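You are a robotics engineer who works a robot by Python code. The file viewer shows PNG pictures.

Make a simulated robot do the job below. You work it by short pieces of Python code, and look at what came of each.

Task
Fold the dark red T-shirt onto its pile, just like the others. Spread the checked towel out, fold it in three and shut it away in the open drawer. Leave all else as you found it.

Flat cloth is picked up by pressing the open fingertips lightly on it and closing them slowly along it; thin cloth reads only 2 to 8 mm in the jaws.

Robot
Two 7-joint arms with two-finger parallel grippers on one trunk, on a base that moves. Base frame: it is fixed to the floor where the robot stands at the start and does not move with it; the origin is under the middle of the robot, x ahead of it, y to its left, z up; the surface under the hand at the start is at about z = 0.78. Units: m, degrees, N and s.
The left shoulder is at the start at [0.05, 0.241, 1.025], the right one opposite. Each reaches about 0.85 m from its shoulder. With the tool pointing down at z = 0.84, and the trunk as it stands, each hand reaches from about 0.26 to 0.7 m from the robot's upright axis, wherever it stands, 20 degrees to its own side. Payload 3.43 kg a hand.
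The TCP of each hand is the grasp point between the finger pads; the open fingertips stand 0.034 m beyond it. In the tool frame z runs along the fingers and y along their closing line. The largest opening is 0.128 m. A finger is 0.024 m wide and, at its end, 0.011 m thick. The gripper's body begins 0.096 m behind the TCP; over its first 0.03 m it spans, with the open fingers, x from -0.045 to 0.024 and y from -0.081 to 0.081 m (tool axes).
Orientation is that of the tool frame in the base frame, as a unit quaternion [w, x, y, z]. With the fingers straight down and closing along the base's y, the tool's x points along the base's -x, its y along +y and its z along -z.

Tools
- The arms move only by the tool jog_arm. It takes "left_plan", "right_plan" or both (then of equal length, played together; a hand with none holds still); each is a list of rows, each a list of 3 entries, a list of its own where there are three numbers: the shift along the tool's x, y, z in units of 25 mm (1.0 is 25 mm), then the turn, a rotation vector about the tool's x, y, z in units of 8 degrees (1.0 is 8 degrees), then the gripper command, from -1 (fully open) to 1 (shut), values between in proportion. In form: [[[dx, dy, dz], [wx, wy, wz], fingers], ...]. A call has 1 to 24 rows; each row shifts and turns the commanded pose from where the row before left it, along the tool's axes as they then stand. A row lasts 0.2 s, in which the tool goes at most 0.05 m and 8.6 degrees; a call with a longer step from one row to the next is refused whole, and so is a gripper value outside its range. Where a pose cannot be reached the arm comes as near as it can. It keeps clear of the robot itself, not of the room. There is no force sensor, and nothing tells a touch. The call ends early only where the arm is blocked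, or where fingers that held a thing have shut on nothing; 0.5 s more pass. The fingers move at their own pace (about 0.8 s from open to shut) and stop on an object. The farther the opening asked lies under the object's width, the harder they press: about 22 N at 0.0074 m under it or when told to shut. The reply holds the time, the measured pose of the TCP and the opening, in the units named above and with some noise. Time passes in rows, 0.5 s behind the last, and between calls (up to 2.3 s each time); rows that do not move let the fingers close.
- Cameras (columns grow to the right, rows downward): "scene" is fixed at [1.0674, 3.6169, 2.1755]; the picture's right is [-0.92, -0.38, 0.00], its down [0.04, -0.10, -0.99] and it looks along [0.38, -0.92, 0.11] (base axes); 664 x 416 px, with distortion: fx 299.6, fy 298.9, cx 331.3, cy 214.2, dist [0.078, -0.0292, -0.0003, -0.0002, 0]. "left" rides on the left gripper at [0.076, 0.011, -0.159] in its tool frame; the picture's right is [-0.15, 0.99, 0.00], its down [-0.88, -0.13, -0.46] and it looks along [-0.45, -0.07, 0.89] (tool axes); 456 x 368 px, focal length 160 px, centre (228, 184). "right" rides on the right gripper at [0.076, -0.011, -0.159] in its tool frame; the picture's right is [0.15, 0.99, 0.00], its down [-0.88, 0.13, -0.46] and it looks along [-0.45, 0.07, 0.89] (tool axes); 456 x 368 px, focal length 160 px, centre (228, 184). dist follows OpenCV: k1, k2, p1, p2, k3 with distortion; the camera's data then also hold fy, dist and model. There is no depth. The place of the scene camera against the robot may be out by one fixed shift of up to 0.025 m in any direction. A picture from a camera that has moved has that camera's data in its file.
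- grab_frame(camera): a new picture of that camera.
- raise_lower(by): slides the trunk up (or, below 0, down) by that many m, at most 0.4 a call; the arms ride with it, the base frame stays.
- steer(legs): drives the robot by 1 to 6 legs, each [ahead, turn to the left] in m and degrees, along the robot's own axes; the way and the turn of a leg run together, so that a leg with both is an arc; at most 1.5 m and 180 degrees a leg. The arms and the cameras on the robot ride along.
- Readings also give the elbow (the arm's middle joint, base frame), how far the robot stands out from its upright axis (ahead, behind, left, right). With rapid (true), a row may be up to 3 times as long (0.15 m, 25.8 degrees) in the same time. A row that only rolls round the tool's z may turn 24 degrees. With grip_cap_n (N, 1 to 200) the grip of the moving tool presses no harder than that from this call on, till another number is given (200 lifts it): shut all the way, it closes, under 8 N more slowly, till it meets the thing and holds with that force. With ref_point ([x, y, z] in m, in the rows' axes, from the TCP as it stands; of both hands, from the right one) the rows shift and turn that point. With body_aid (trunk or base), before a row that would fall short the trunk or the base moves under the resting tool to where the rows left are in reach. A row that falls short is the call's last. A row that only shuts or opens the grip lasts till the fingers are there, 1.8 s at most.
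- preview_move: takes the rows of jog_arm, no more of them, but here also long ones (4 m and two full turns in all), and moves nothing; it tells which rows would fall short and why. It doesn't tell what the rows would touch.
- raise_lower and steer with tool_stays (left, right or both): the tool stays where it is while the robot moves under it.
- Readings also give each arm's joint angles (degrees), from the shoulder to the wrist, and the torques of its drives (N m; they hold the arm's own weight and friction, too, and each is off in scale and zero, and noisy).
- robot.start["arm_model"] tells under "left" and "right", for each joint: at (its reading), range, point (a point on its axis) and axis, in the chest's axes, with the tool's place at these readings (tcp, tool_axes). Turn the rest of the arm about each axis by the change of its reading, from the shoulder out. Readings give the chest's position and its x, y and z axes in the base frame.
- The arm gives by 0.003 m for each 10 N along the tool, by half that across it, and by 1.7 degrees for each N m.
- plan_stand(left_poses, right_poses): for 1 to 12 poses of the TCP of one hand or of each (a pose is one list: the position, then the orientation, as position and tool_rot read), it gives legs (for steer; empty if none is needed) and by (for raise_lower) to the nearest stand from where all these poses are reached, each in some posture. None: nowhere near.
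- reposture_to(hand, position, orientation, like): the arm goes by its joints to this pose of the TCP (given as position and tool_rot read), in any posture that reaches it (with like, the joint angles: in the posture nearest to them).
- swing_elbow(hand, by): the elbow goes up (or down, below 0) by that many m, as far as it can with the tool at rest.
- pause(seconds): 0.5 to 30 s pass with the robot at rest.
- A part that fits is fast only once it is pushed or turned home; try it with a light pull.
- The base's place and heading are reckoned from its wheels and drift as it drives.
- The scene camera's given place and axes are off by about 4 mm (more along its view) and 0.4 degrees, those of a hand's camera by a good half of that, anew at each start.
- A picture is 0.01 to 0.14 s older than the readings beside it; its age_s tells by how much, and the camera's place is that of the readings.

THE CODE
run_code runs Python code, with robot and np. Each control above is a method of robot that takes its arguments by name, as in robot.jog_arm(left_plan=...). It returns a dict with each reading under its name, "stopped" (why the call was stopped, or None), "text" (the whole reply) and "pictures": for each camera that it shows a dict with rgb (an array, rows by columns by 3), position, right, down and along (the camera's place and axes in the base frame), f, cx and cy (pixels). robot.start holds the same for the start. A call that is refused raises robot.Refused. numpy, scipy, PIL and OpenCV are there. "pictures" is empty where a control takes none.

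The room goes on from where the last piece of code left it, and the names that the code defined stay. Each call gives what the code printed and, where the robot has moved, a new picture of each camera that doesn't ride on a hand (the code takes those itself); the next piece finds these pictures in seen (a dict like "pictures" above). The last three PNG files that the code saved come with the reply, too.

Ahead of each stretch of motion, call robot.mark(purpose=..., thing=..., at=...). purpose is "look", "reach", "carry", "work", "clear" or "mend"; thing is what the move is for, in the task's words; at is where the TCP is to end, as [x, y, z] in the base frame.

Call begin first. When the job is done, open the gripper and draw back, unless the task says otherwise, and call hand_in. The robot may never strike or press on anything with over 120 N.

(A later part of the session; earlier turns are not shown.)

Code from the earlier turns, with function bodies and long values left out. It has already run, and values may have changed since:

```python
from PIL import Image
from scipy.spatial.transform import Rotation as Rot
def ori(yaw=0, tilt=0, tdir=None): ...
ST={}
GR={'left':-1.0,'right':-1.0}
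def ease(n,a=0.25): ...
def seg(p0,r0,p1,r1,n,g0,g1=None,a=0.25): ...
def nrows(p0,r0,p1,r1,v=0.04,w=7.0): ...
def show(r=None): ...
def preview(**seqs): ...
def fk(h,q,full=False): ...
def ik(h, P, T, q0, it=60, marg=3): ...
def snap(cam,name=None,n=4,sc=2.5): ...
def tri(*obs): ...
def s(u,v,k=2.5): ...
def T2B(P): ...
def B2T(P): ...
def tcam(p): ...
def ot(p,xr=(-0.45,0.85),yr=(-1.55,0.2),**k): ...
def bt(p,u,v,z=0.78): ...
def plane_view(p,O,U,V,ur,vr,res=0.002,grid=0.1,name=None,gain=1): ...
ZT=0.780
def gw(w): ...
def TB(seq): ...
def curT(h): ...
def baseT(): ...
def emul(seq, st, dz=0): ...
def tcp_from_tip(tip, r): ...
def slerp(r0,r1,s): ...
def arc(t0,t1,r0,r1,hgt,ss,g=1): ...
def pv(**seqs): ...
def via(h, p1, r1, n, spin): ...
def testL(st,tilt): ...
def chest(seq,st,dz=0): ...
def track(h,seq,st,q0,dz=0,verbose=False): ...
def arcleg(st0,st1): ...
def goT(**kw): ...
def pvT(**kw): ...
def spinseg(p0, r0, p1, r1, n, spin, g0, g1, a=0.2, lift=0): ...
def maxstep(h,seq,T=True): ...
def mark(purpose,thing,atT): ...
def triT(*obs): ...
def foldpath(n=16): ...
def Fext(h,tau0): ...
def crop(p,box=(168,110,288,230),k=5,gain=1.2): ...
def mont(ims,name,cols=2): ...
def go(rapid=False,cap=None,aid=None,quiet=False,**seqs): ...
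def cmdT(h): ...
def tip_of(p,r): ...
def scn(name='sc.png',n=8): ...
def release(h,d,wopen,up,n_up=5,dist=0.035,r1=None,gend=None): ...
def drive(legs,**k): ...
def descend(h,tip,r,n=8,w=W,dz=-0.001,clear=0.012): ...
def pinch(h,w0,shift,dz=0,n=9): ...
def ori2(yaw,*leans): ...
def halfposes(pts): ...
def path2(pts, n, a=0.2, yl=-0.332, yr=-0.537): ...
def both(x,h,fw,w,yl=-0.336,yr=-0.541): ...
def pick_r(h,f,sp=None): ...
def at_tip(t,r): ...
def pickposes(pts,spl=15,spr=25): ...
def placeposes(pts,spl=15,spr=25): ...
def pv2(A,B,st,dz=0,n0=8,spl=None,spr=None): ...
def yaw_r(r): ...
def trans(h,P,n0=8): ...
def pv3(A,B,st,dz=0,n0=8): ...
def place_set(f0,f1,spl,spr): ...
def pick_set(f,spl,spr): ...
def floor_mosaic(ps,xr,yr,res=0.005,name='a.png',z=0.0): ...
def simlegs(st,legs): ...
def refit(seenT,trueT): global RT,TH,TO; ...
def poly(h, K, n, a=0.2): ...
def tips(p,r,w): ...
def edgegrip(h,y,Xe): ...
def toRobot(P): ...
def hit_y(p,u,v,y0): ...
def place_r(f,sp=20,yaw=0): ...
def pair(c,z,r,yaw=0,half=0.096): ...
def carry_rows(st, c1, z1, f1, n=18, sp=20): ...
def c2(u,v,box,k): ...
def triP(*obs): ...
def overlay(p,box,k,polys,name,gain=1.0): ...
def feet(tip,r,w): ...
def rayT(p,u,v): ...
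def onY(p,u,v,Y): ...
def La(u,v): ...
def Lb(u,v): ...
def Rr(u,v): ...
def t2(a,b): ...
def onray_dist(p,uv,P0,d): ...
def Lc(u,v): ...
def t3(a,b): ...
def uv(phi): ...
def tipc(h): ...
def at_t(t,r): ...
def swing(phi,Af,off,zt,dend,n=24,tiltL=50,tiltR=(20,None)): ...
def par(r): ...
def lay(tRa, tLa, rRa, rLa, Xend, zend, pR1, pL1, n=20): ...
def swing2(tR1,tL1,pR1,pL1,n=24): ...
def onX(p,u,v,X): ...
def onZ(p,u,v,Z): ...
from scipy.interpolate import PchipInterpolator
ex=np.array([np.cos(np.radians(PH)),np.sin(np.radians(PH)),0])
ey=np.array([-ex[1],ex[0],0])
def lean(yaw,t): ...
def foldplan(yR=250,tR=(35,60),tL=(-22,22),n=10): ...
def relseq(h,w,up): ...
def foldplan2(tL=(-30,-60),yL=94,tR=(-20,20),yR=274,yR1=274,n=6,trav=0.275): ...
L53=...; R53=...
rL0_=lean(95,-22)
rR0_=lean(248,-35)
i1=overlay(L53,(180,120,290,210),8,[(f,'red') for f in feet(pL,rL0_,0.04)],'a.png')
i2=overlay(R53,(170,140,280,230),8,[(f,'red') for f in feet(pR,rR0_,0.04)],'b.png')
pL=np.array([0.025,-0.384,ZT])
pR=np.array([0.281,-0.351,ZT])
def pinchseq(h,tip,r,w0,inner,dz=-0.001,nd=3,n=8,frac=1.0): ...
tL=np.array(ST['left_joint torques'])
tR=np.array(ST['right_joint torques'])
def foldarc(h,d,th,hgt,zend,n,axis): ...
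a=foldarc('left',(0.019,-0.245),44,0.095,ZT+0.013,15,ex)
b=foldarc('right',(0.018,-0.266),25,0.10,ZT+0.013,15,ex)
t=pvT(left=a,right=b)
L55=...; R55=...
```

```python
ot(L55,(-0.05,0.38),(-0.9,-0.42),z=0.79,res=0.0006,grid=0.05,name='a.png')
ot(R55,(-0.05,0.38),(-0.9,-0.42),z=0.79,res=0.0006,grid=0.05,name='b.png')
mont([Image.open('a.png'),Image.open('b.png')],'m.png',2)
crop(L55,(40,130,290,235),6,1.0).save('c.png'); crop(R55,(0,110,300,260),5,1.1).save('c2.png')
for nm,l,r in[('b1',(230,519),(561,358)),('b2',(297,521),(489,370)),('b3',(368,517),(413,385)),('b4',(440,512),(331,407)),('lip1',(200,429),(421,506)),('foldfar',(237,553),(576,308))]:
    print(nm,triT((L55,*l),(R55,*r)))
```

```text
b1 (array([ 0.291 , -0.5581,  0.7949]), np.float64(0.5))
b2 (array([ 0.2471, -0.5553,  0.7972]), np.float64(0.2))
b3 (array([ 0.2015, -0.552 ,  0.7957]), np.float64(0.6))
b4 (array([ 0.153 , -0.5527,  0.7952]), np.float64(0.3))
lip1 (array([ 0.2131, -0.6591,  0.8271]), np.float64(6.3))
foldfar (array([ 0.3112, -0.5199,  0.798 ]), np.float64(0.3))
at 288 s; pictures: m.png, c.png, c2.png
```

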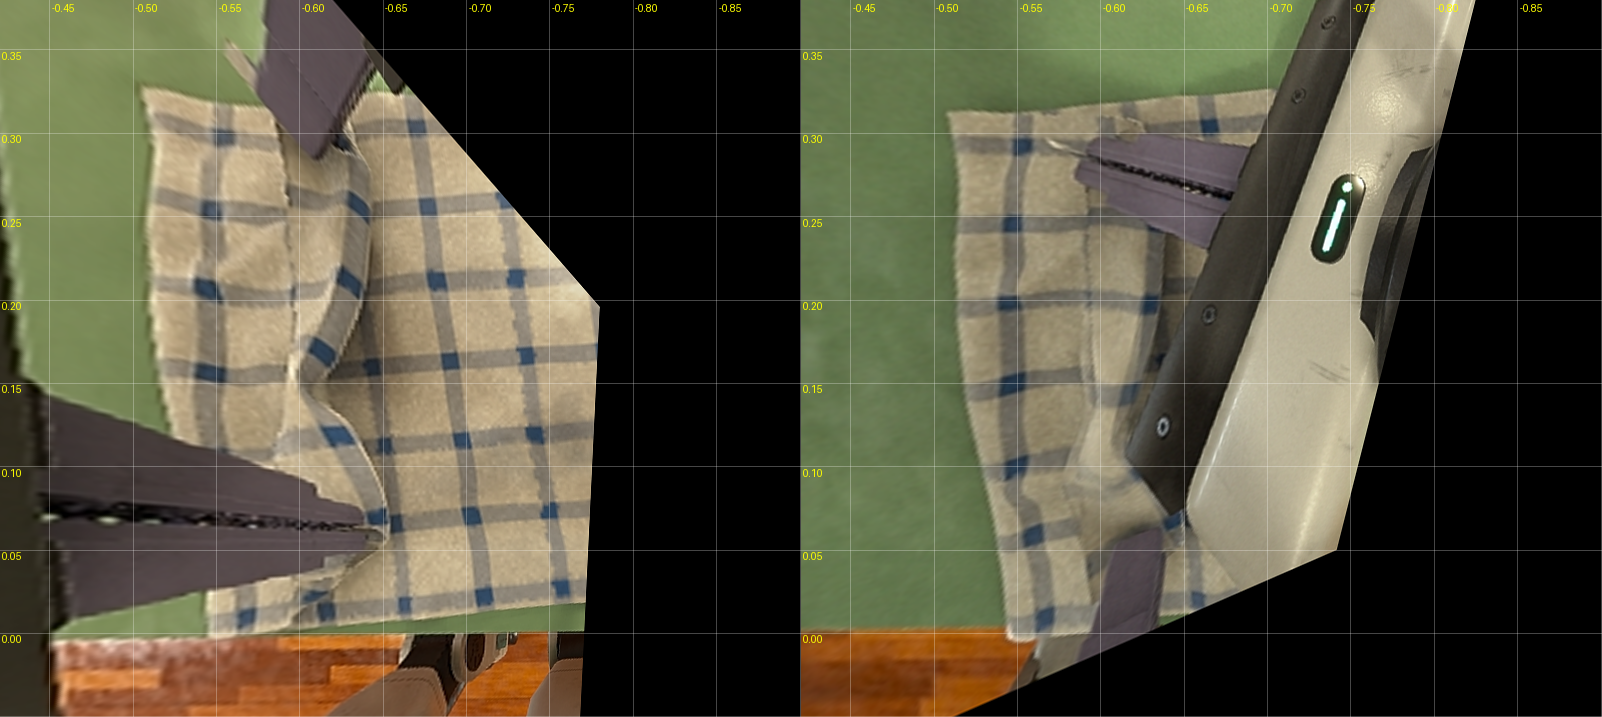

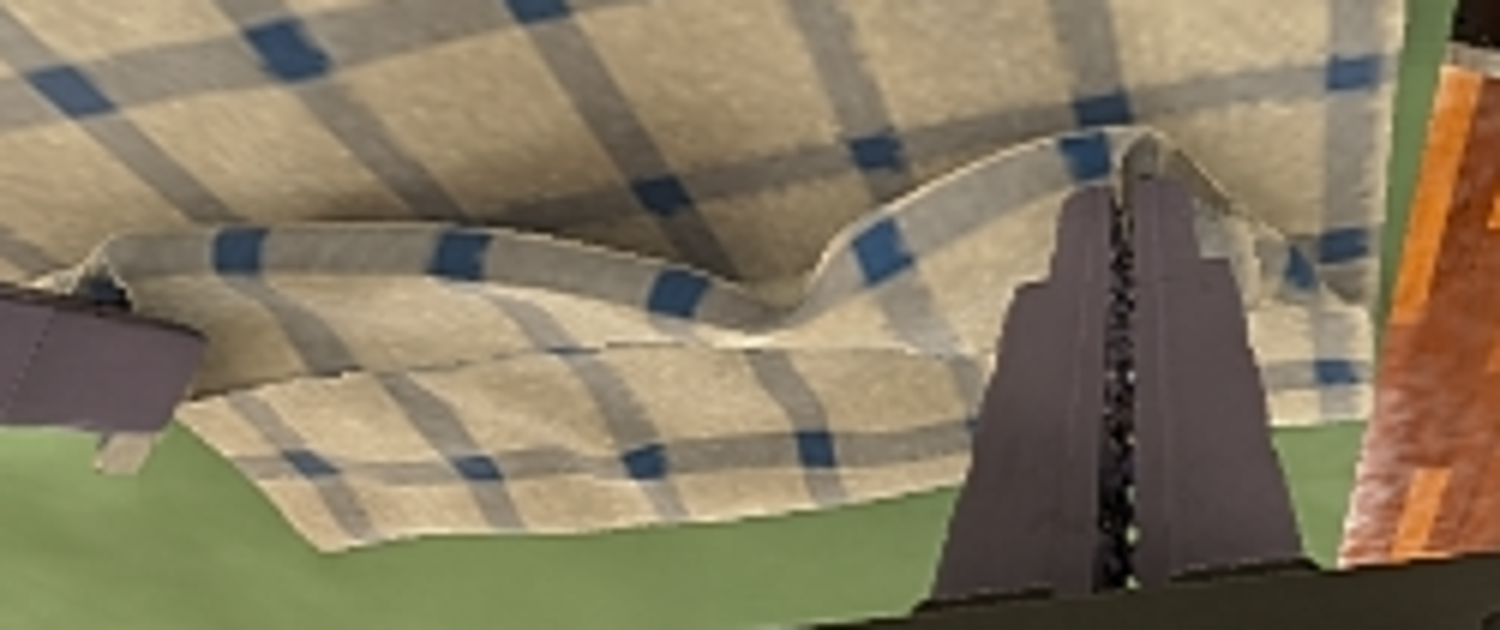

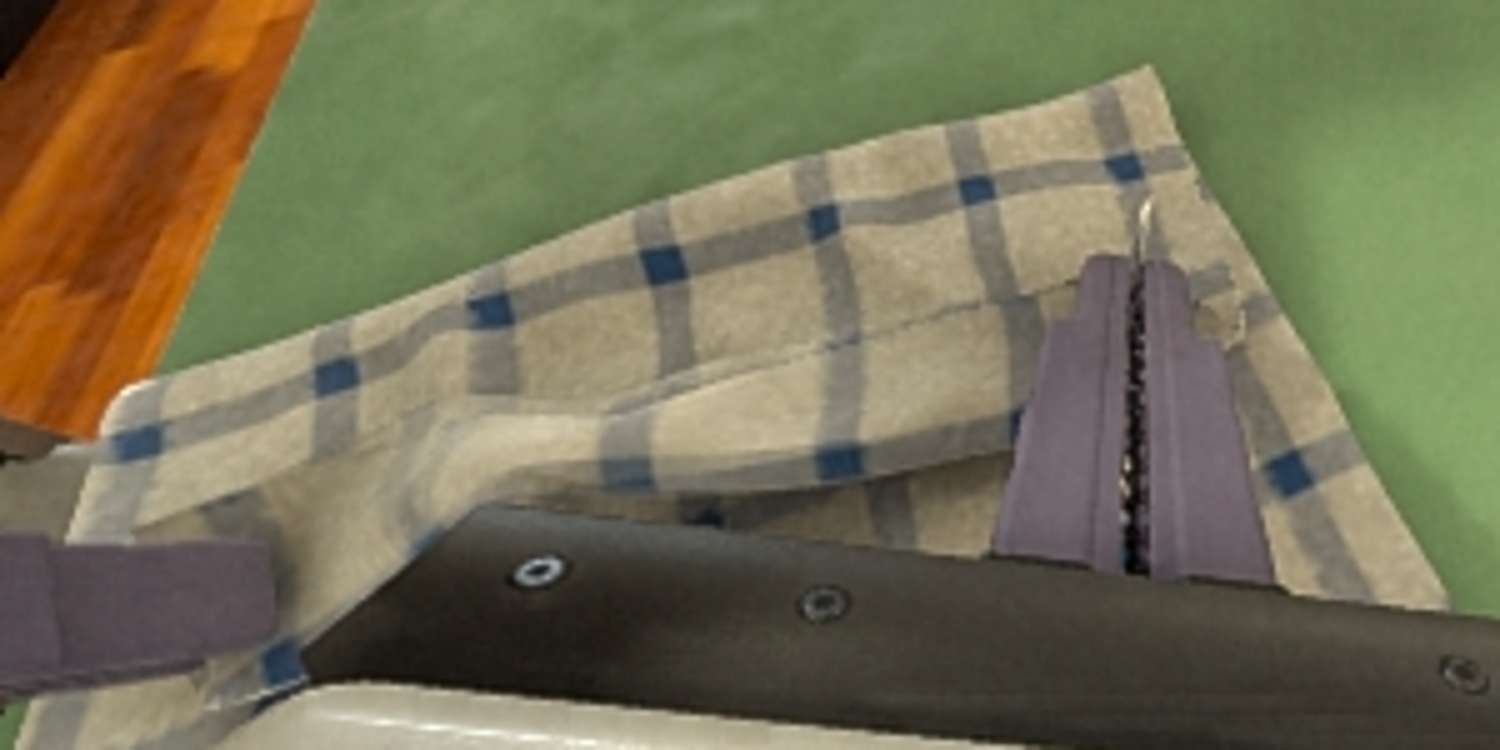

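```python
def relay(h,K,n1,n2,dx):
    p0,r0=cmdT(h); t0=tip_of(p0,r0); out=[]
    for KK,n in((K[0],n1),(K[1],n2)):
        KK=np.array(KK); d=np.r_[0,np.cumsum(np.linalg.norm(np.diff(KK,axis=0),axis=1))]; f=PchipInterpolator(d/d[-1],KK)
        for s_ in ease(n,0.3):
            y,z_=f(s_); t=t0+ey*y; t[2]=ZT+z_; t[0]+=dx*min(1,len(out)/8); out.append((tcp_from_tip(t,r0),r0,1))
    return out
K=[[(0,0.013),(0.02,0.07),(0.075,0.122),(0.135,0.122),(0.17,0.092)],[(0.17,0.092),(0.135,0.082),(0.095,0.052),(0.064,0.014)]]
a=relay('left',K,10,7,-0.002); b=relay('right',K,10,7,0.003)
t=pvT(left=a,right=b); print(t,maxstep('left',a),maxstep('right',b))
if 'every' in t and 'short' not in t:
    mark('mend','checked towel',b[-1][0])
    goT(left=a,right=b)
    R56=snap('right','r56.png',n=2); L56=snap('left','l56.png',n=2)
    ot(L56,(-0.05,0.38),(-0.9,-0.42),z=0.79,res=0.0006,grid=0.05,name='a.png')
    ot(R56,(-0.05,0.38),(-0.9,-0.42),z=0.79,res=0.0006,grid=0.05,name='b.png')
    mont([Image.open('a.png'),Image.open('b.png')],'m.png',2)
    crop(L56,(40,100,300,235),6,1.0).save('c.png'); crop(R56,(0,110,300,260),5,1.1).save('c2.png')
```

```text
every row is in reach (np.float64(0.03302323760138169), np.float64(0.7065261888407175)) (np.float64(0.03300029894618368), np.float64(0.06309519806000771))
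left err mm [-0.2 -0.3 -0.5] deg 0.5 w 0.0023 q [80.0, -1.0, -111.8, 101.8, -98.7, 92.7, 18.2]
right err mm [-0.8 -0.6 -0.6] deg 0.1 w 0.0023 q [45.7, 31.0, -73.3, 82.1, -80.5, 29.0, -42.3]
  T left [ 0.0551 -0.5767  0.8295] tau [11.78, -0.83, 5.03, 1.81, -0.05, 0.34, 0.16] elbow [ 0.1082 -0.3874  1.149 ]
  T right [ 0.2746 -0.5758  0.8212] tau [12.74, 0.49, 4.6, 3.72, 0.41, -0.67, 0.04] elbow [ 0.0412 -0.9938  1.022 ]
at 292 s; pictures: scene, m.png, c.png, c2.png
```

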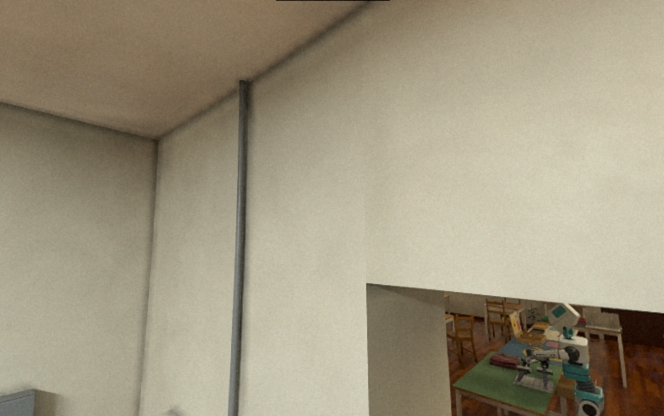

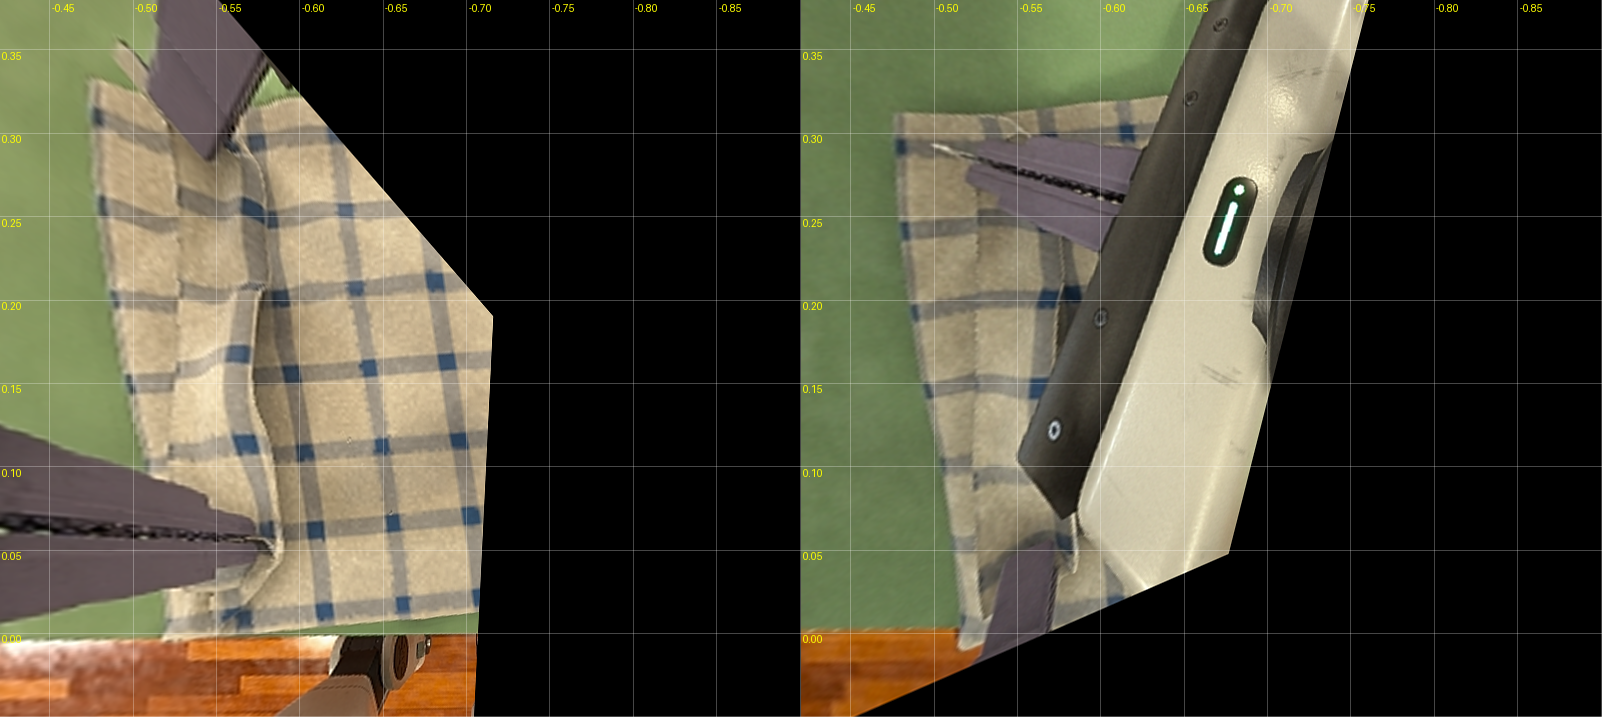

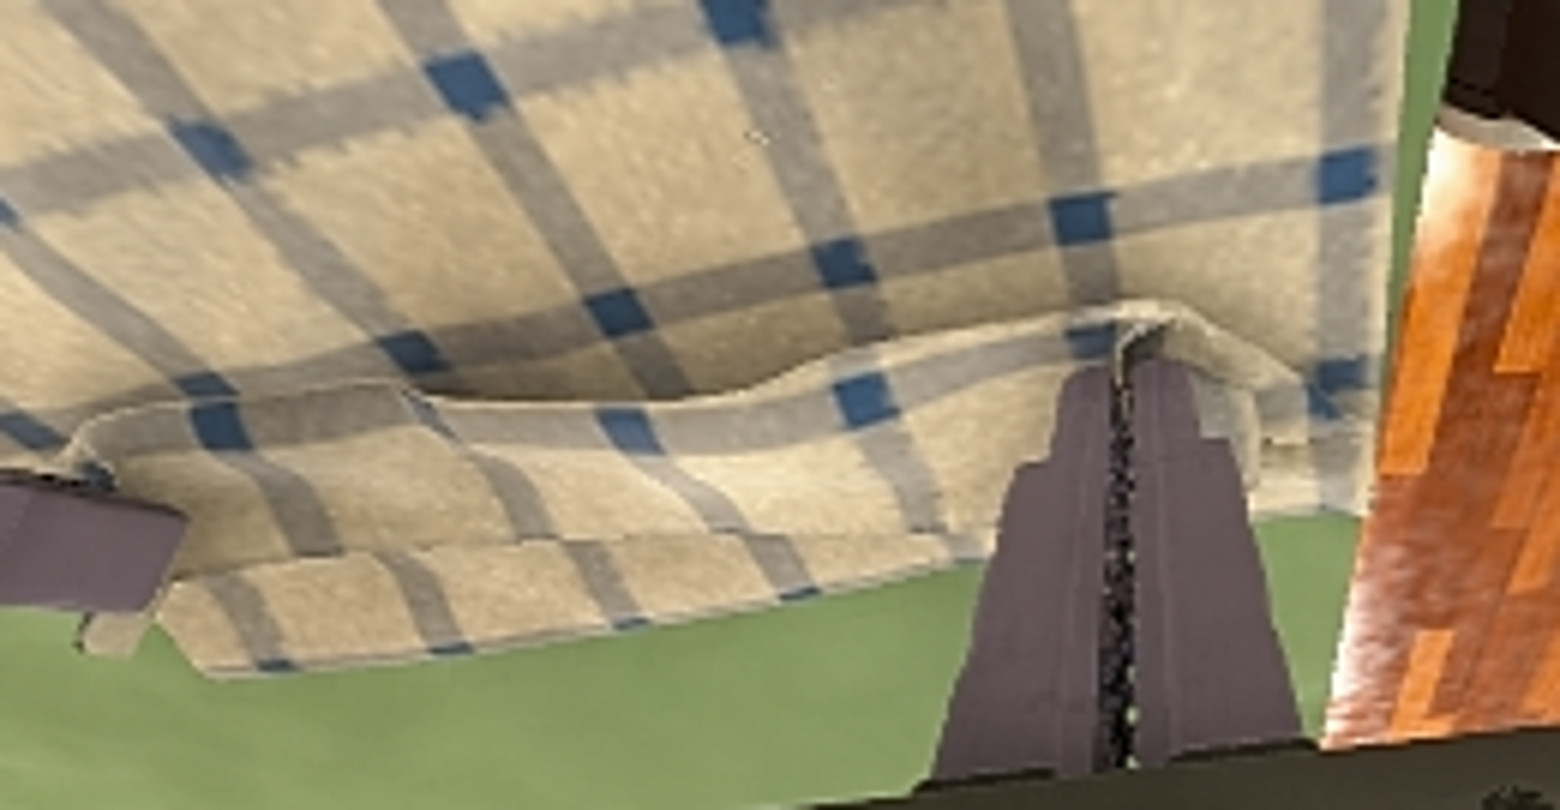

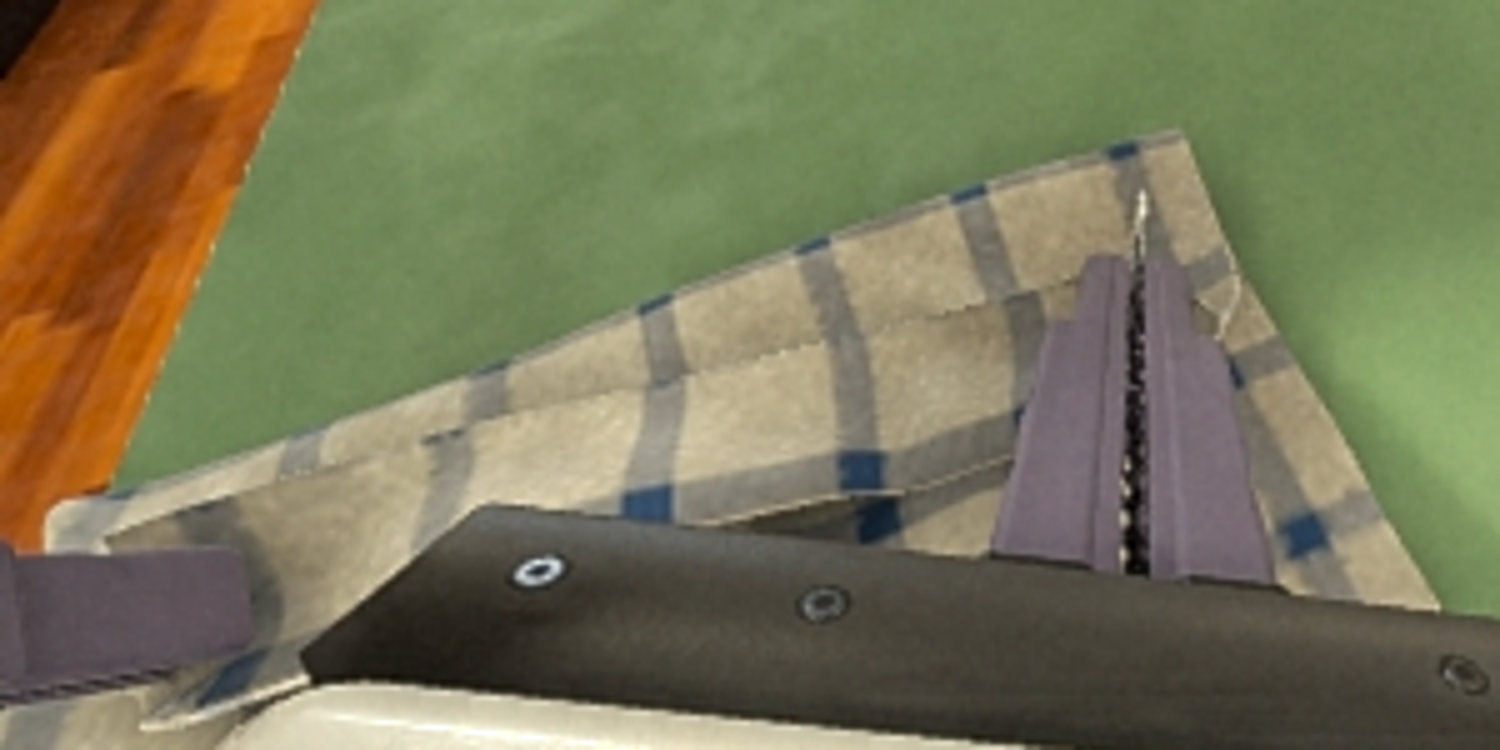

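```python
def openroll(h,outer,w=0.032,go_=0.03,dz=-0.004):
    p,r=cmdT(h); y=r.as_matrix()[:,1].copy(); y[2]=0; y/=np.linalg.norm(y); y*=np.sign(y@np.array(outer)); out=[]
    for f,g in((0.5,0),(1,0.1),(1,0.4),(1,0.75),(1,1)):
        out.append((p+y*0.011*f-ey*go_*g+[0,0,dz*min(1,2*g)],r,gw(w*f)))
    return out
a=openroll('left',-ex); b=openroll('right',ex,dz=-0.002)
t=pvT(left=a,right=b); print(t)
if 'every' in t and 'short' not in t:
    mark('clear','checked towel',b[-1][0])
    goT(left=a,right=b)
    R57=snap('right',n=2); L57=snap('left',n=2)
    ot(L57,(-0.05,0.38),(-0.9,-0.42),z=0.79,res=0.0006,grid=0.05,name='a.png')
    ot(R57,(-0.05,0.38),(-0.9,-0.42),z=0.79,res=0.0006,grid=0.05,name='b.png')
    mont([Image.open('a.png'),Image.open('b.png')],'m.png',2)
    crop(L57,(40,100,300,235),6,1.0).save('c.png'); crop(R57,(0,110,300,260),5,1.1).save('c2.png')
```

```text
every row is in reach
left err mm [-0.4 -0.6 -0.6] deg 0.5 w 0.0323 q [78.2, -6.6, -111.3, 96.9, -98.0, 93.4, 19.1]
right err mm [-0.9 -1.4  0.5] deg 0.2 w 0.0323 q [44.0, 33.7, -69.1, 80.3, -74.7, 33.1, -50.2]
  T left [ 0.0461 -0.6079  0.8254] tau [11.52, -1.12, 5.31, 1.6, -0.07, 0.35, 0.11] elbow [ 0.1047 -0.4172  1.141 ]
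  T right [ 0.2872 -0.6102  0.8203] tau [12.32, 1.17, 4.81, 3.41, 0.59, -0.4, -0.05] elbow [ 0.0322 -1.0075  1.022 ]
at 293 s; pictures: scene, m.png, c.png, c2.png
```

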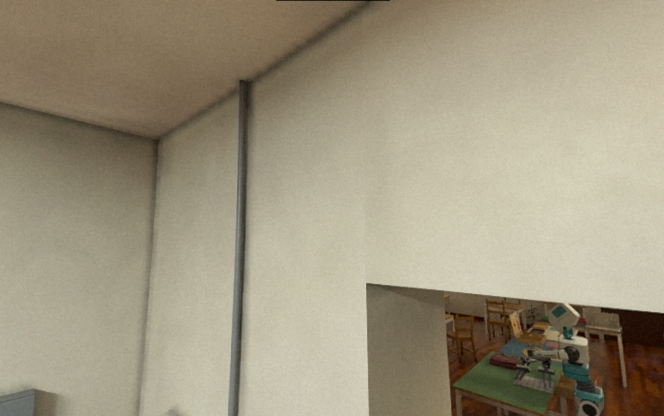

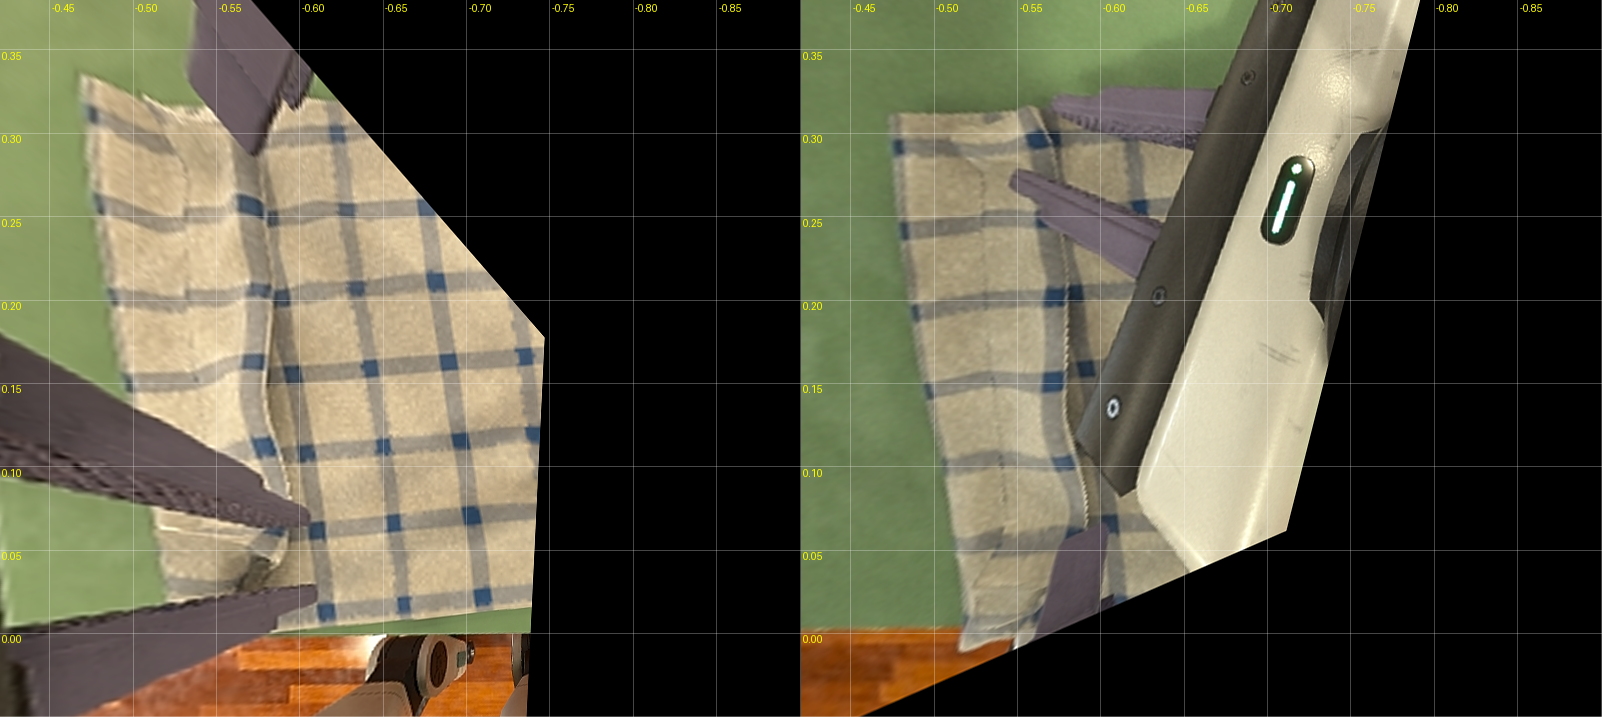

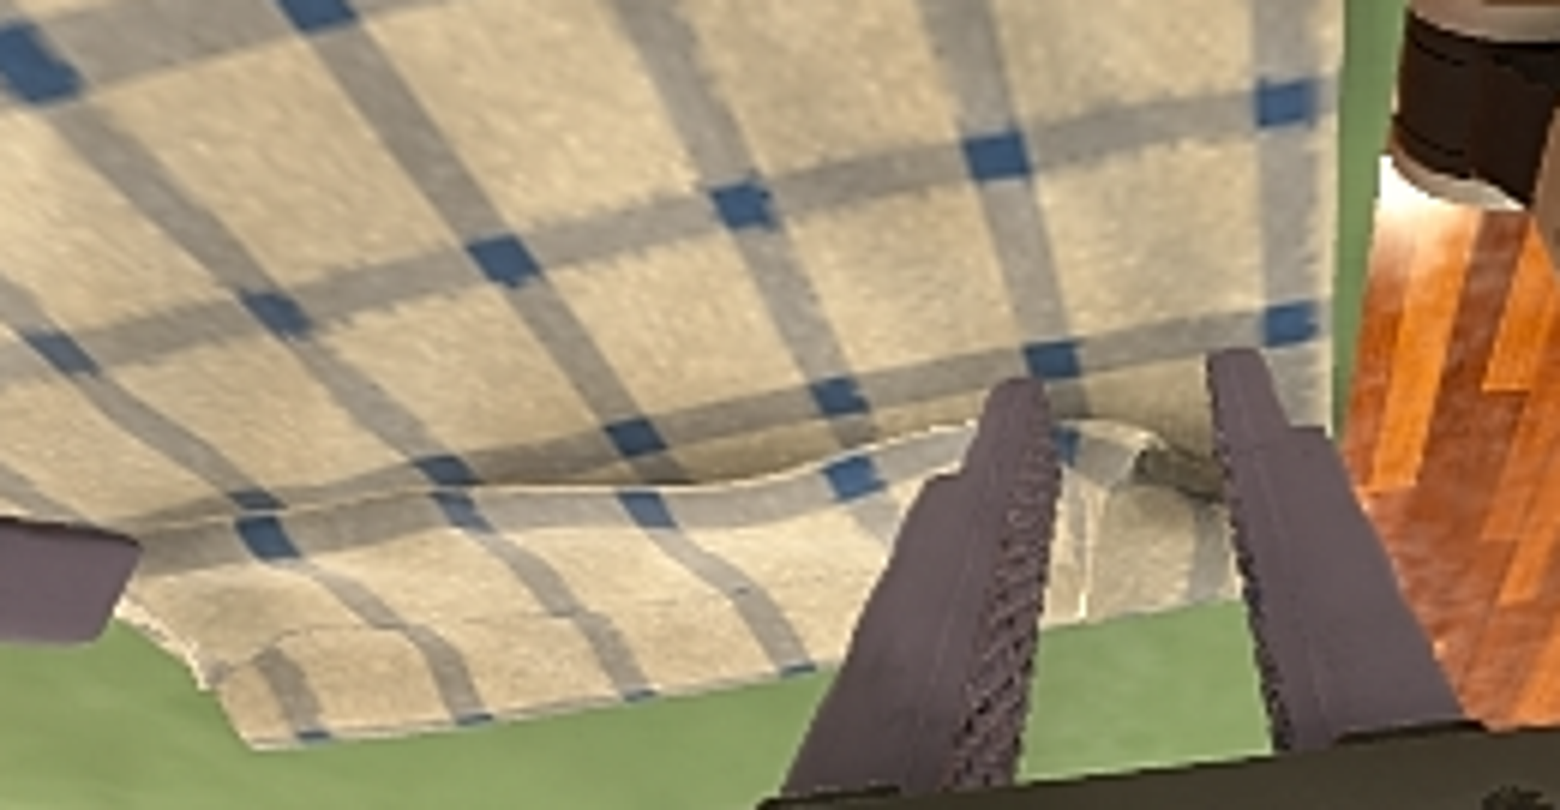

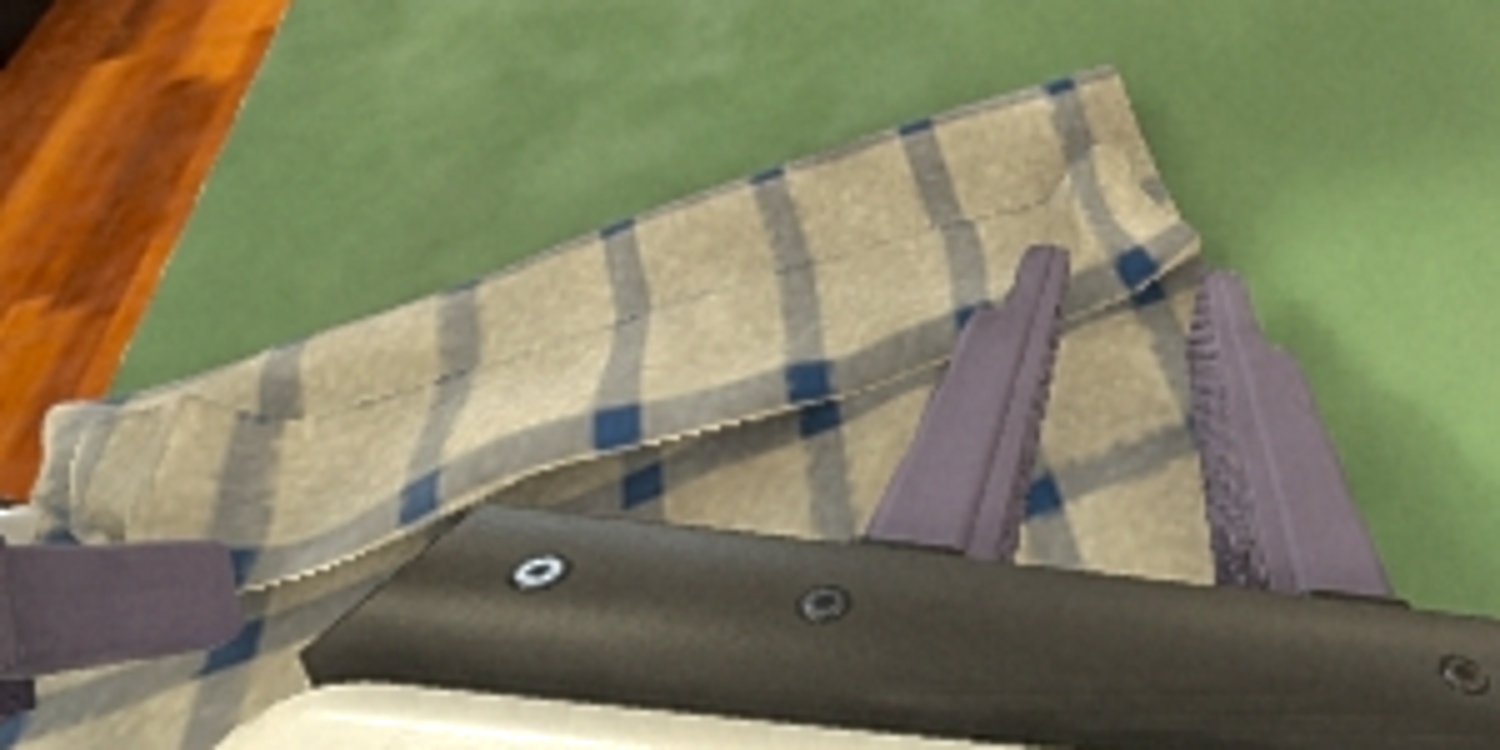

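```python
def tt(l,r,bl=(40,100),kl=6,br=(0,110),kr=5,pl=None,pr=None):
    X,e=tri((pl or L57,*c2(*l,bl,kl)),(pr or R57,*c2(*r,br,kr))); return np.round(B2T(X),4),round(float(np.abs(e).max()),1)
for nm,l,r in[('lipedge .25',(410,627),(955,222)),('lipedge .20',(585,613),(795,268)),('lipedge .15',(735,592),(625,318)),
  ('lipblue .25',(268,537),(968,318)),('lipblue .20',(458,510),(808,380)),('lipblue .15',(647,508),(616,427)),('lipblue .10',(850,477),(420,497)),
  ('apex .29',(313,737),(1060,86)),('apex .25',(477,719),(916,127)),('apex .20',(638,695),(767,176)),('apex .15',(797,670),(617,228)),
  ('base .2',(445,470),(818,418)),('base .15',(635,437),(643,485)),('base6 .25',(60,352),(1043,497)),('base .1',(840,397),(232,650))]:
    print(nm,*tt(l,r))
for u,v in[(450,377),(270,418),(190,397),(110,410),(1095,145),(1040,197)]:
    print((u,v),[np.round(onZ(R57,*c2(u,v,(0,110),5),z_),3) for z_ in(0.795,0.805)])
```

```text
lipedge .25 [ 0.2485 -0.5274  0.7886] 0.3
lipedge .20 [ 0.1992 -0.5292  0.7882] 0.1
lipedge .15 [ 0.1533 -0.5382  0.7925] 0.8
lipblue .25 [ 0.2485 -0.5737  0.7967] 2.0
lipblue .20 [ 0.2039 -0.5766  0.7933] 1.3
lipblue .15 [ 0.1573 -0.579   0.798 ] 1.1
lipblue .10 [ 0.1097 -0.5837  0.7967] 1.0
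apex .29 [ 0.2905 -0.4955  0.8029] 0.4
apex .25 [ 0.2437 -0.4951  0.7998] 0.4
apex .20 [ 0.1958 -0.4978  0.7967] 0.4
apex .15 [ 0.1484 -0.5012  0.7935] 0.3
base .2 [ 0.2039 -0.5854  0.7883] 1.1
base .15 [ 0.1581 -0.5907  0.7869] 1.1
base6 .25 [ 0.2567 -0.6249  0.7888] 1.5
base .1 [ 0.0976 -0.6232  0.8158] 2.4
(450, 377) [array([ 0.108, -0.545,  0.795]), array([ 0.117, -0.554,  0.805])]
(270, 418) [array([ 0.061, -0.543,  0.795]), array([ 0.073, -0.553,  0.805])]
(190, 397) [array([ 0.036, -0.529,  0.795]), array([ 0.05 , -0.539,  0.805])]
(110, 410) [array([ 0.015, -0.527,  0.795]), array([ 0.03 , -0.537,  0.805])]
(1095, 145) [array([ 0.296, -0.515,  0.795]), array([ 0.295, -0.526,  0.805])]
(1040, 197) [array([ 0.275, -0.531,  0.795]), array([ 0.275, -0.541,  0.805])]
at 293 s; pictures: none, as the robot has not moved
```

```python
def strokeseq(h,start,r,w,L,zs,n1=9,n2=7,d=None,up=0.035):
    d=-ey if d is None else d
    p0,r0=cmdT(h); t0=tip_of(p0,r0); st=np.array([start[0],start[1],ZT+zs])
    P=np.array([t0,t0*0.8+st*0.2+[0,0,up*0.7],(t0+st)/2+[0,0,up],st+[0,0,up*0.65]+d*0.004,st+[0,0,0.008]])
    dd=np.r_[0,np.cumsum(np.linalg.norm(np.diff(P,axis=0),axis=1))]; f=PchipInterpolator(dd/dd[-1],P); out=[]
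    for s_,s2 in zip(ease(n1,0.25),ease(n1,0.1)):
        rr=slerp(r0,r,s2); out.append((tcp_from_tip(f(s_),rr),rr,GR[h]+(gw(w)-GR[h])*s_))
    out.append((tcp_from_tip(st,r),r,gw(w)))
    for s_ in ease(n2,0.2): out.append((tcp_from_tip(st+d*L*s_,r),r,gw(w)))
    return out
for xl,rR_ in[(0.082,ori(270,5,80)),(0.075,ori(270,5,80)),(0.07,ori(268,10,80)),(0.07,ori(262,15,75))]:
    a=strokeseq('left',(xl,-0.520),lean(95,3),0.04,0.085,0.0035); b=strokeseq('right',(0.272,-0.499),rR_,0.04,0.085,0.0035)
    t=pvT(left=a,right=b); print(xl,t[:300],maxstep('left',a),maxstep('right',b))
```

```text
0.082 every row is in reach (np.float64(0.018546159179623392), np.float64(2.276543825132619)) (np.float64(0.020140199552422883), np.float64(7.039995614318451))
0.075 every row is in reach (np.float64(0.018079470888400877), np.float64(2.276543825132619)) (np.float64(0.020140199552422883), np.float64(7.039995614318451))
0.07 every row is in reach (np.float64(0.01779985358625946), np.float64(2.276543825132619)) (np.float64(0.0197225329907211), np.float64(6.401956688635509))
0.07 every row is in reach (np.float64(0.01779985358625946), np.float64(2.276543825132619)) (np.float64(0.019351870760030157), np.float64(5.603829658319288))
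at 293 s; pictures: scene
```

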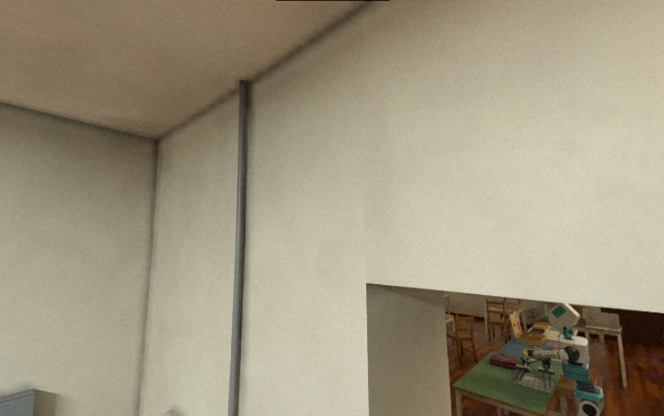

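```python
a=strokeseq('left',(0.075,-0.520),lean(95,3),0.04,0.05,0.0035,n2=5); b=strokeseq('right',(0.272,-0.499),ori(273,5,93),0.04,0.05,0.0035,n2=5)
t=pvT(left=a,right=b); print(t)
if 'every' in t and 'short' not in t:
    mark('work','checked towel',b[-1][0])
    goT(left=a,right=b)
    print(tip_of(*curT('left')),tip_of(*curT('right')))
    R58=snap('right','r58.png',n=2); L58=snap('left','l58.png',n=2)
    ot(L58,(-0.05,0.38),(-0.9,-0.42),z=0.786,res=0.0006,grid=0.05,name='a.png')
    ot(R58,(-0.05,0.38),(-0.9,-0.42),z=0.786,res=0.0006,grid=0.05,name='b.png')
    mont([Image.open('a.png'),Image.open('b.png')],'m.png',2)
    crop(L58,(20,80,320,235),5,1.0).save('c.png'); crop(R58,(0,80,300,260),5,1.1).save('c2.png')
```

```text
every row is in reach
left err mm [-0.  -0.8 -0.9] deg 0.2 w 0.0395 q [77.9, 15.8, -108.8, 111.1, -108.7, 77.2, 11.5]
right err mm [-0.2 -1.1 -0.1] deg 0.2 w 0.0382 q [75.2, -0.2, -97.4, 57.8, -96.5, 71.9, -30.4]
  T left [ 0.0789 -0.5724  0.8172] tau [11.23, -0.44, 4.97, 2.22, -0.2, 0.01, 0.1] elbow [ 0.0951 -0.2977  1.141 ]
  T right [ 0.2758 -0.553   0.8183] tau [15.28, -1.72, 4.62, 0.41, 0.23, -0.01, -0.07] elbow [ 0.1293 -0.8236  1.129 ]
[ 0.0786 -0.5706  0.7826] [ 0.2757 -0.5501  0.7834]
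at 297 s; pictures: scene, m.png, c.png, c2.png
```

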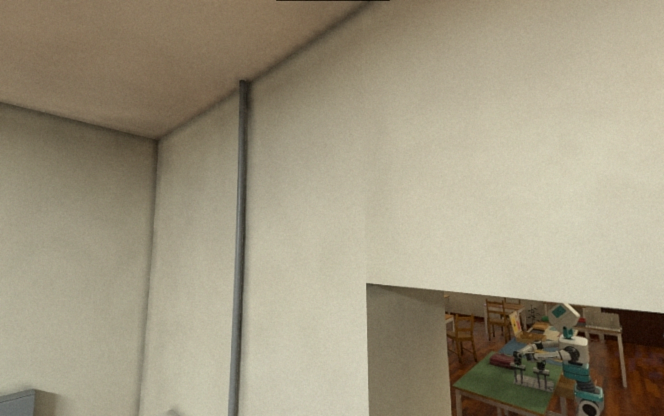

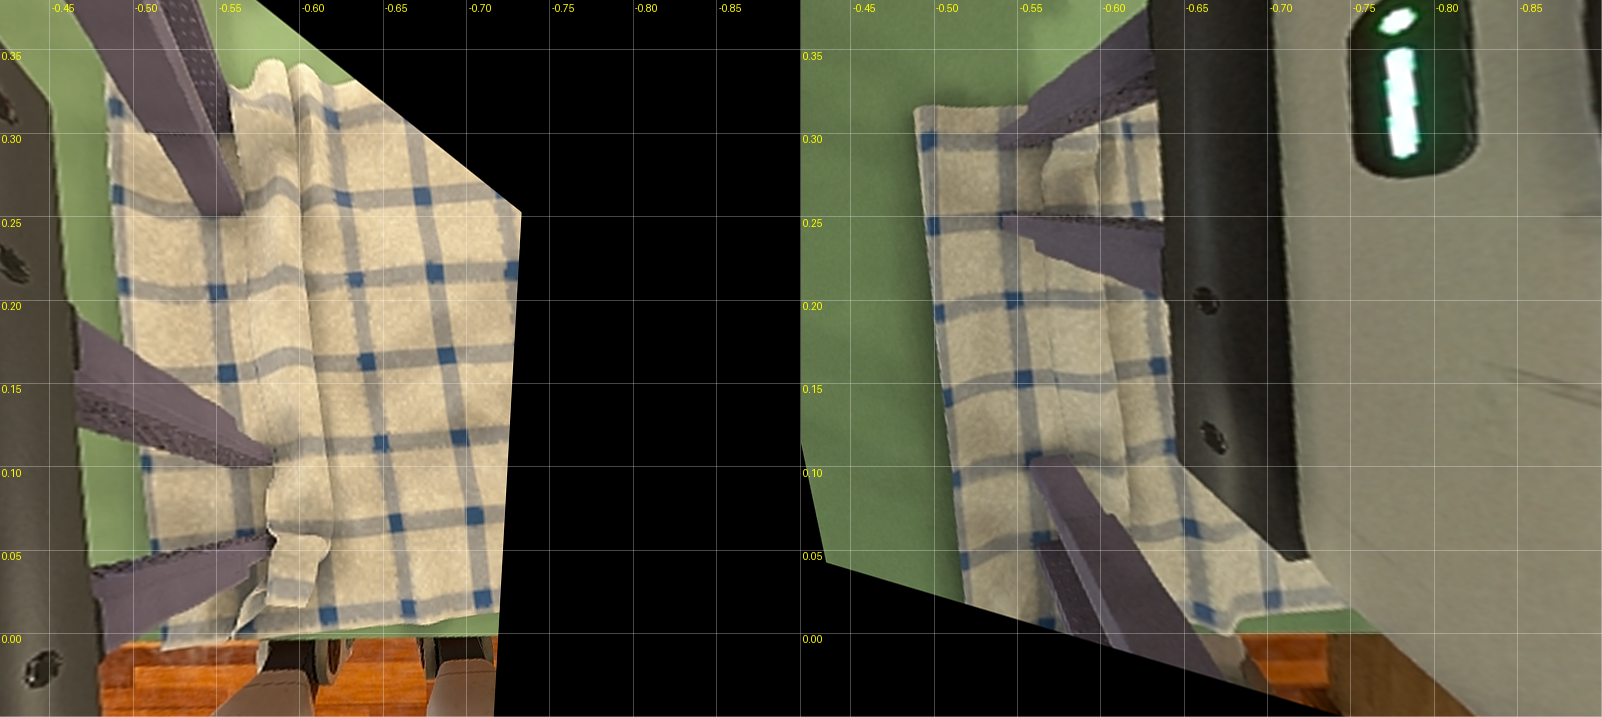

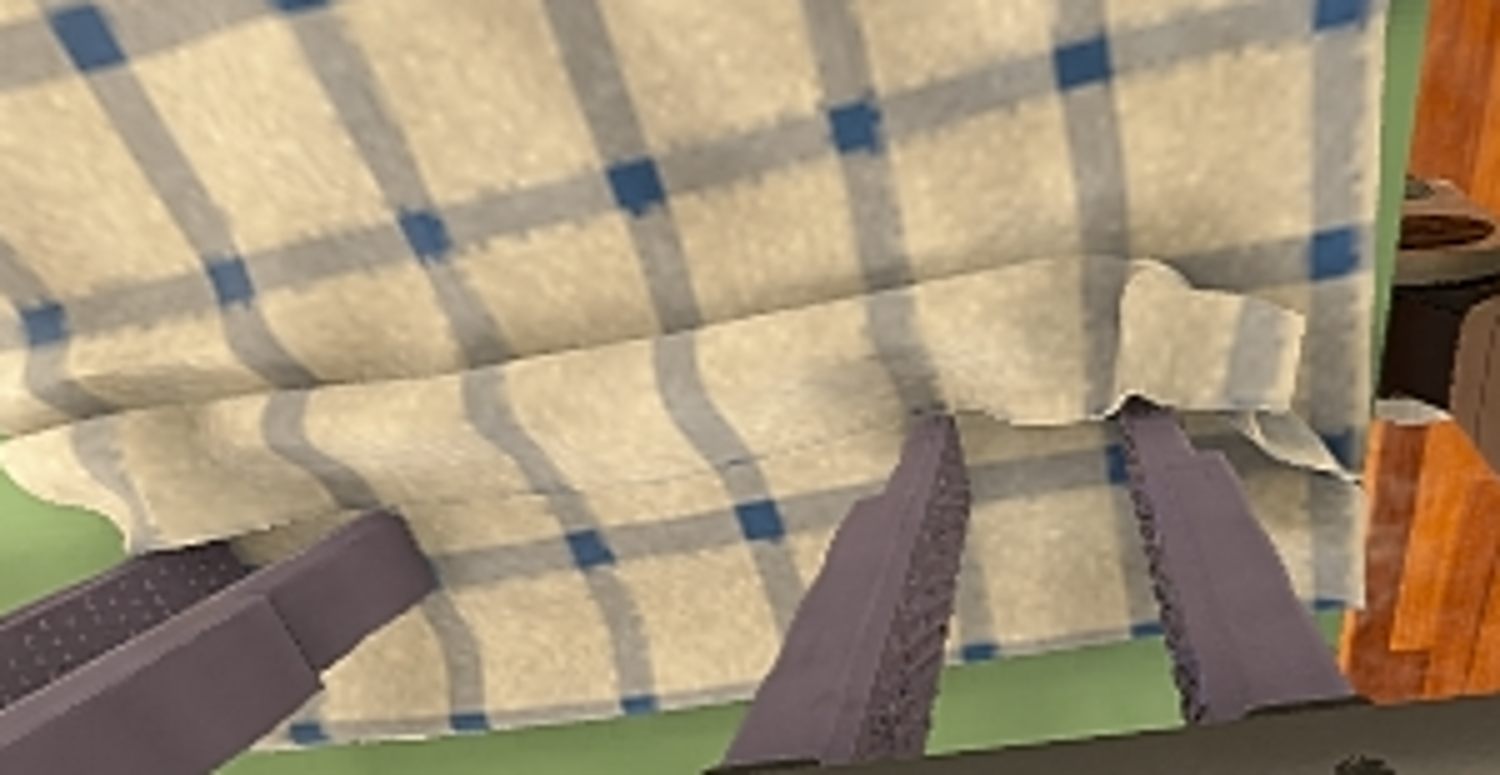

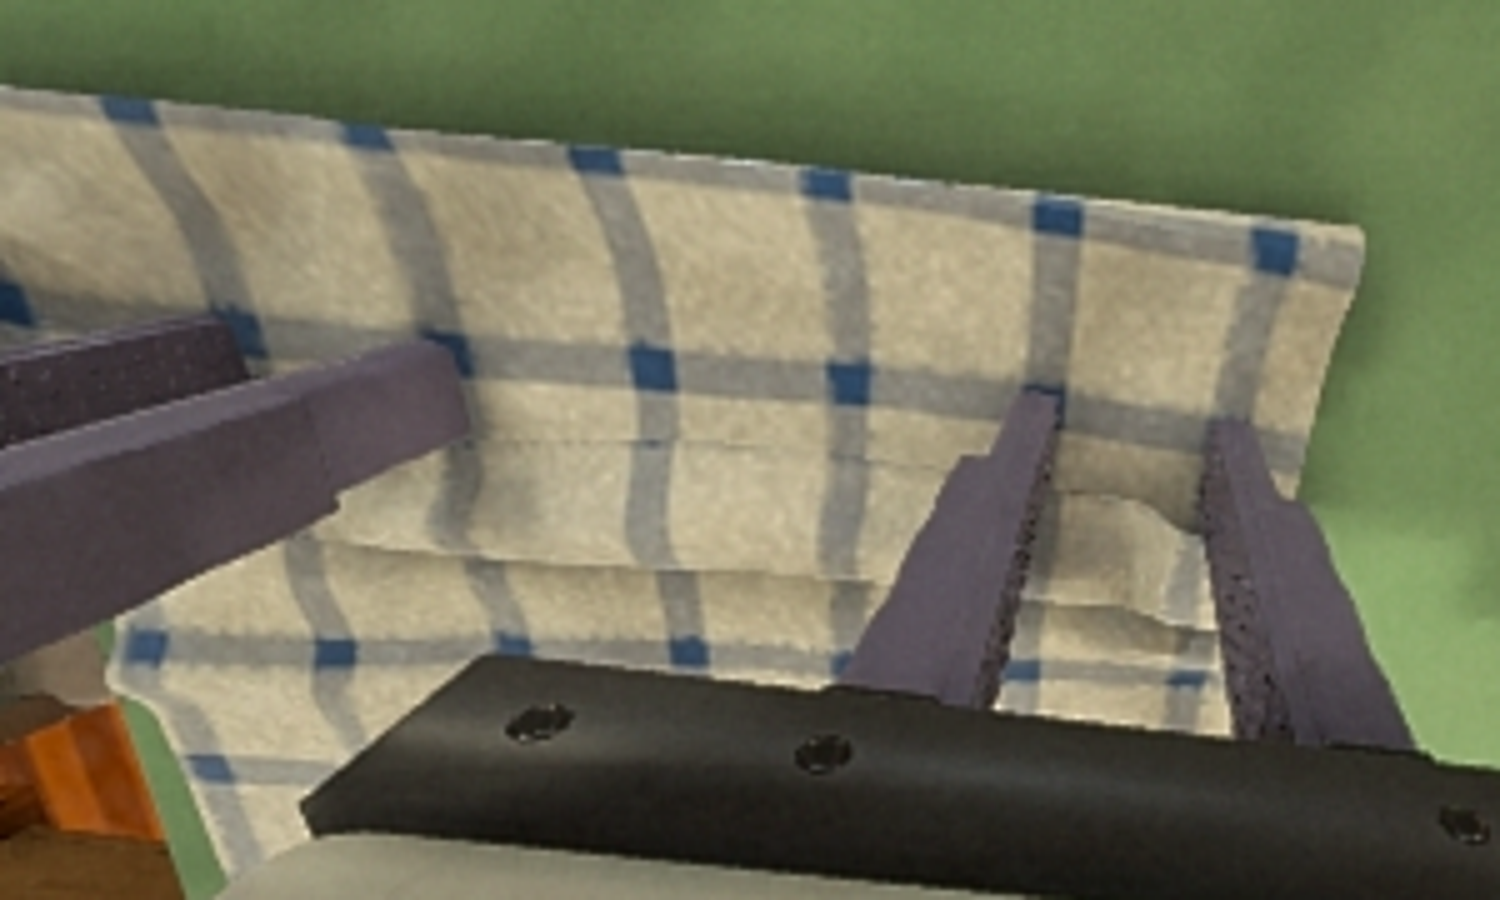

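```python
pl,rl=cmdT('left'); pr,rr=cmdT('right')
prof=[(0.006,0.001),(0.018,0.0015),(0.031,0.002),(0.044,0.0025),(0.056,0.004),(0.066,0.008)]
a=[(pl-ey*y+[0,0,z_],rl,GR['left']) for y,z_ in prof]; b=[(pr-ey*y+[0,0,z_],rr,GR['right']) for y,z_ in prof]
t=pvT(left=a,right=b); print(t)
if 'every' in t and 'short' not in t:
    mark('work','checked towel',b[-1][0])
    goT(left=a,right=b)
    R59=snap('right',n=2); L59=snap('left',n=2)
    ot(L59,(-0.05,0.38),(-0.9,-0.42),z=0.786,res=0.0006,grid=0.05,name='a.png')
    ot(R59,(-0.05,0.38),(-0.9,-0.42),z=0.786,res=0.0006,grid=0.05,name='b.png')
    mont([Image.open('a.png'),Image.open('b.png')],'m.png',2)
    crop(L59,(20,80,320,235),5,1.0).save('c.png'); crop(R59,(0,60,300,240),5,1.1).save('c2.png')
```

```text
every row is in reach
left err mm [ 0.5 -0.3 -0.3] deg 0.2 w 0.0395 q [77.7, 4.1, -106.3, 101.4, -105.0, 79.0, 12.6]
right err mm [-0.7 -0.2  0.4] deg 0.3 w 0.0382 q [76.6, 11.8, -97.4, 69.8, -96.5, 71.9, -30.6]
  T left [ 0.0838 -0.6376  0.8258] tau [11.96, -1.46, 5.6, 1.61, -0.21, -0.03, 0.12] elbow [ 0.105  -0.3599  1.139 ]
  T right [ 0.2796 -0.6181  0.8268] tau [15.68, -1.08, 4.97, 0.25, 0.21, -0.01, -0.04] elbow [ 0.1329 -0.889   1.137 ]
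at 299 s; pictures: scene, m.png, c.png, c2.png
```

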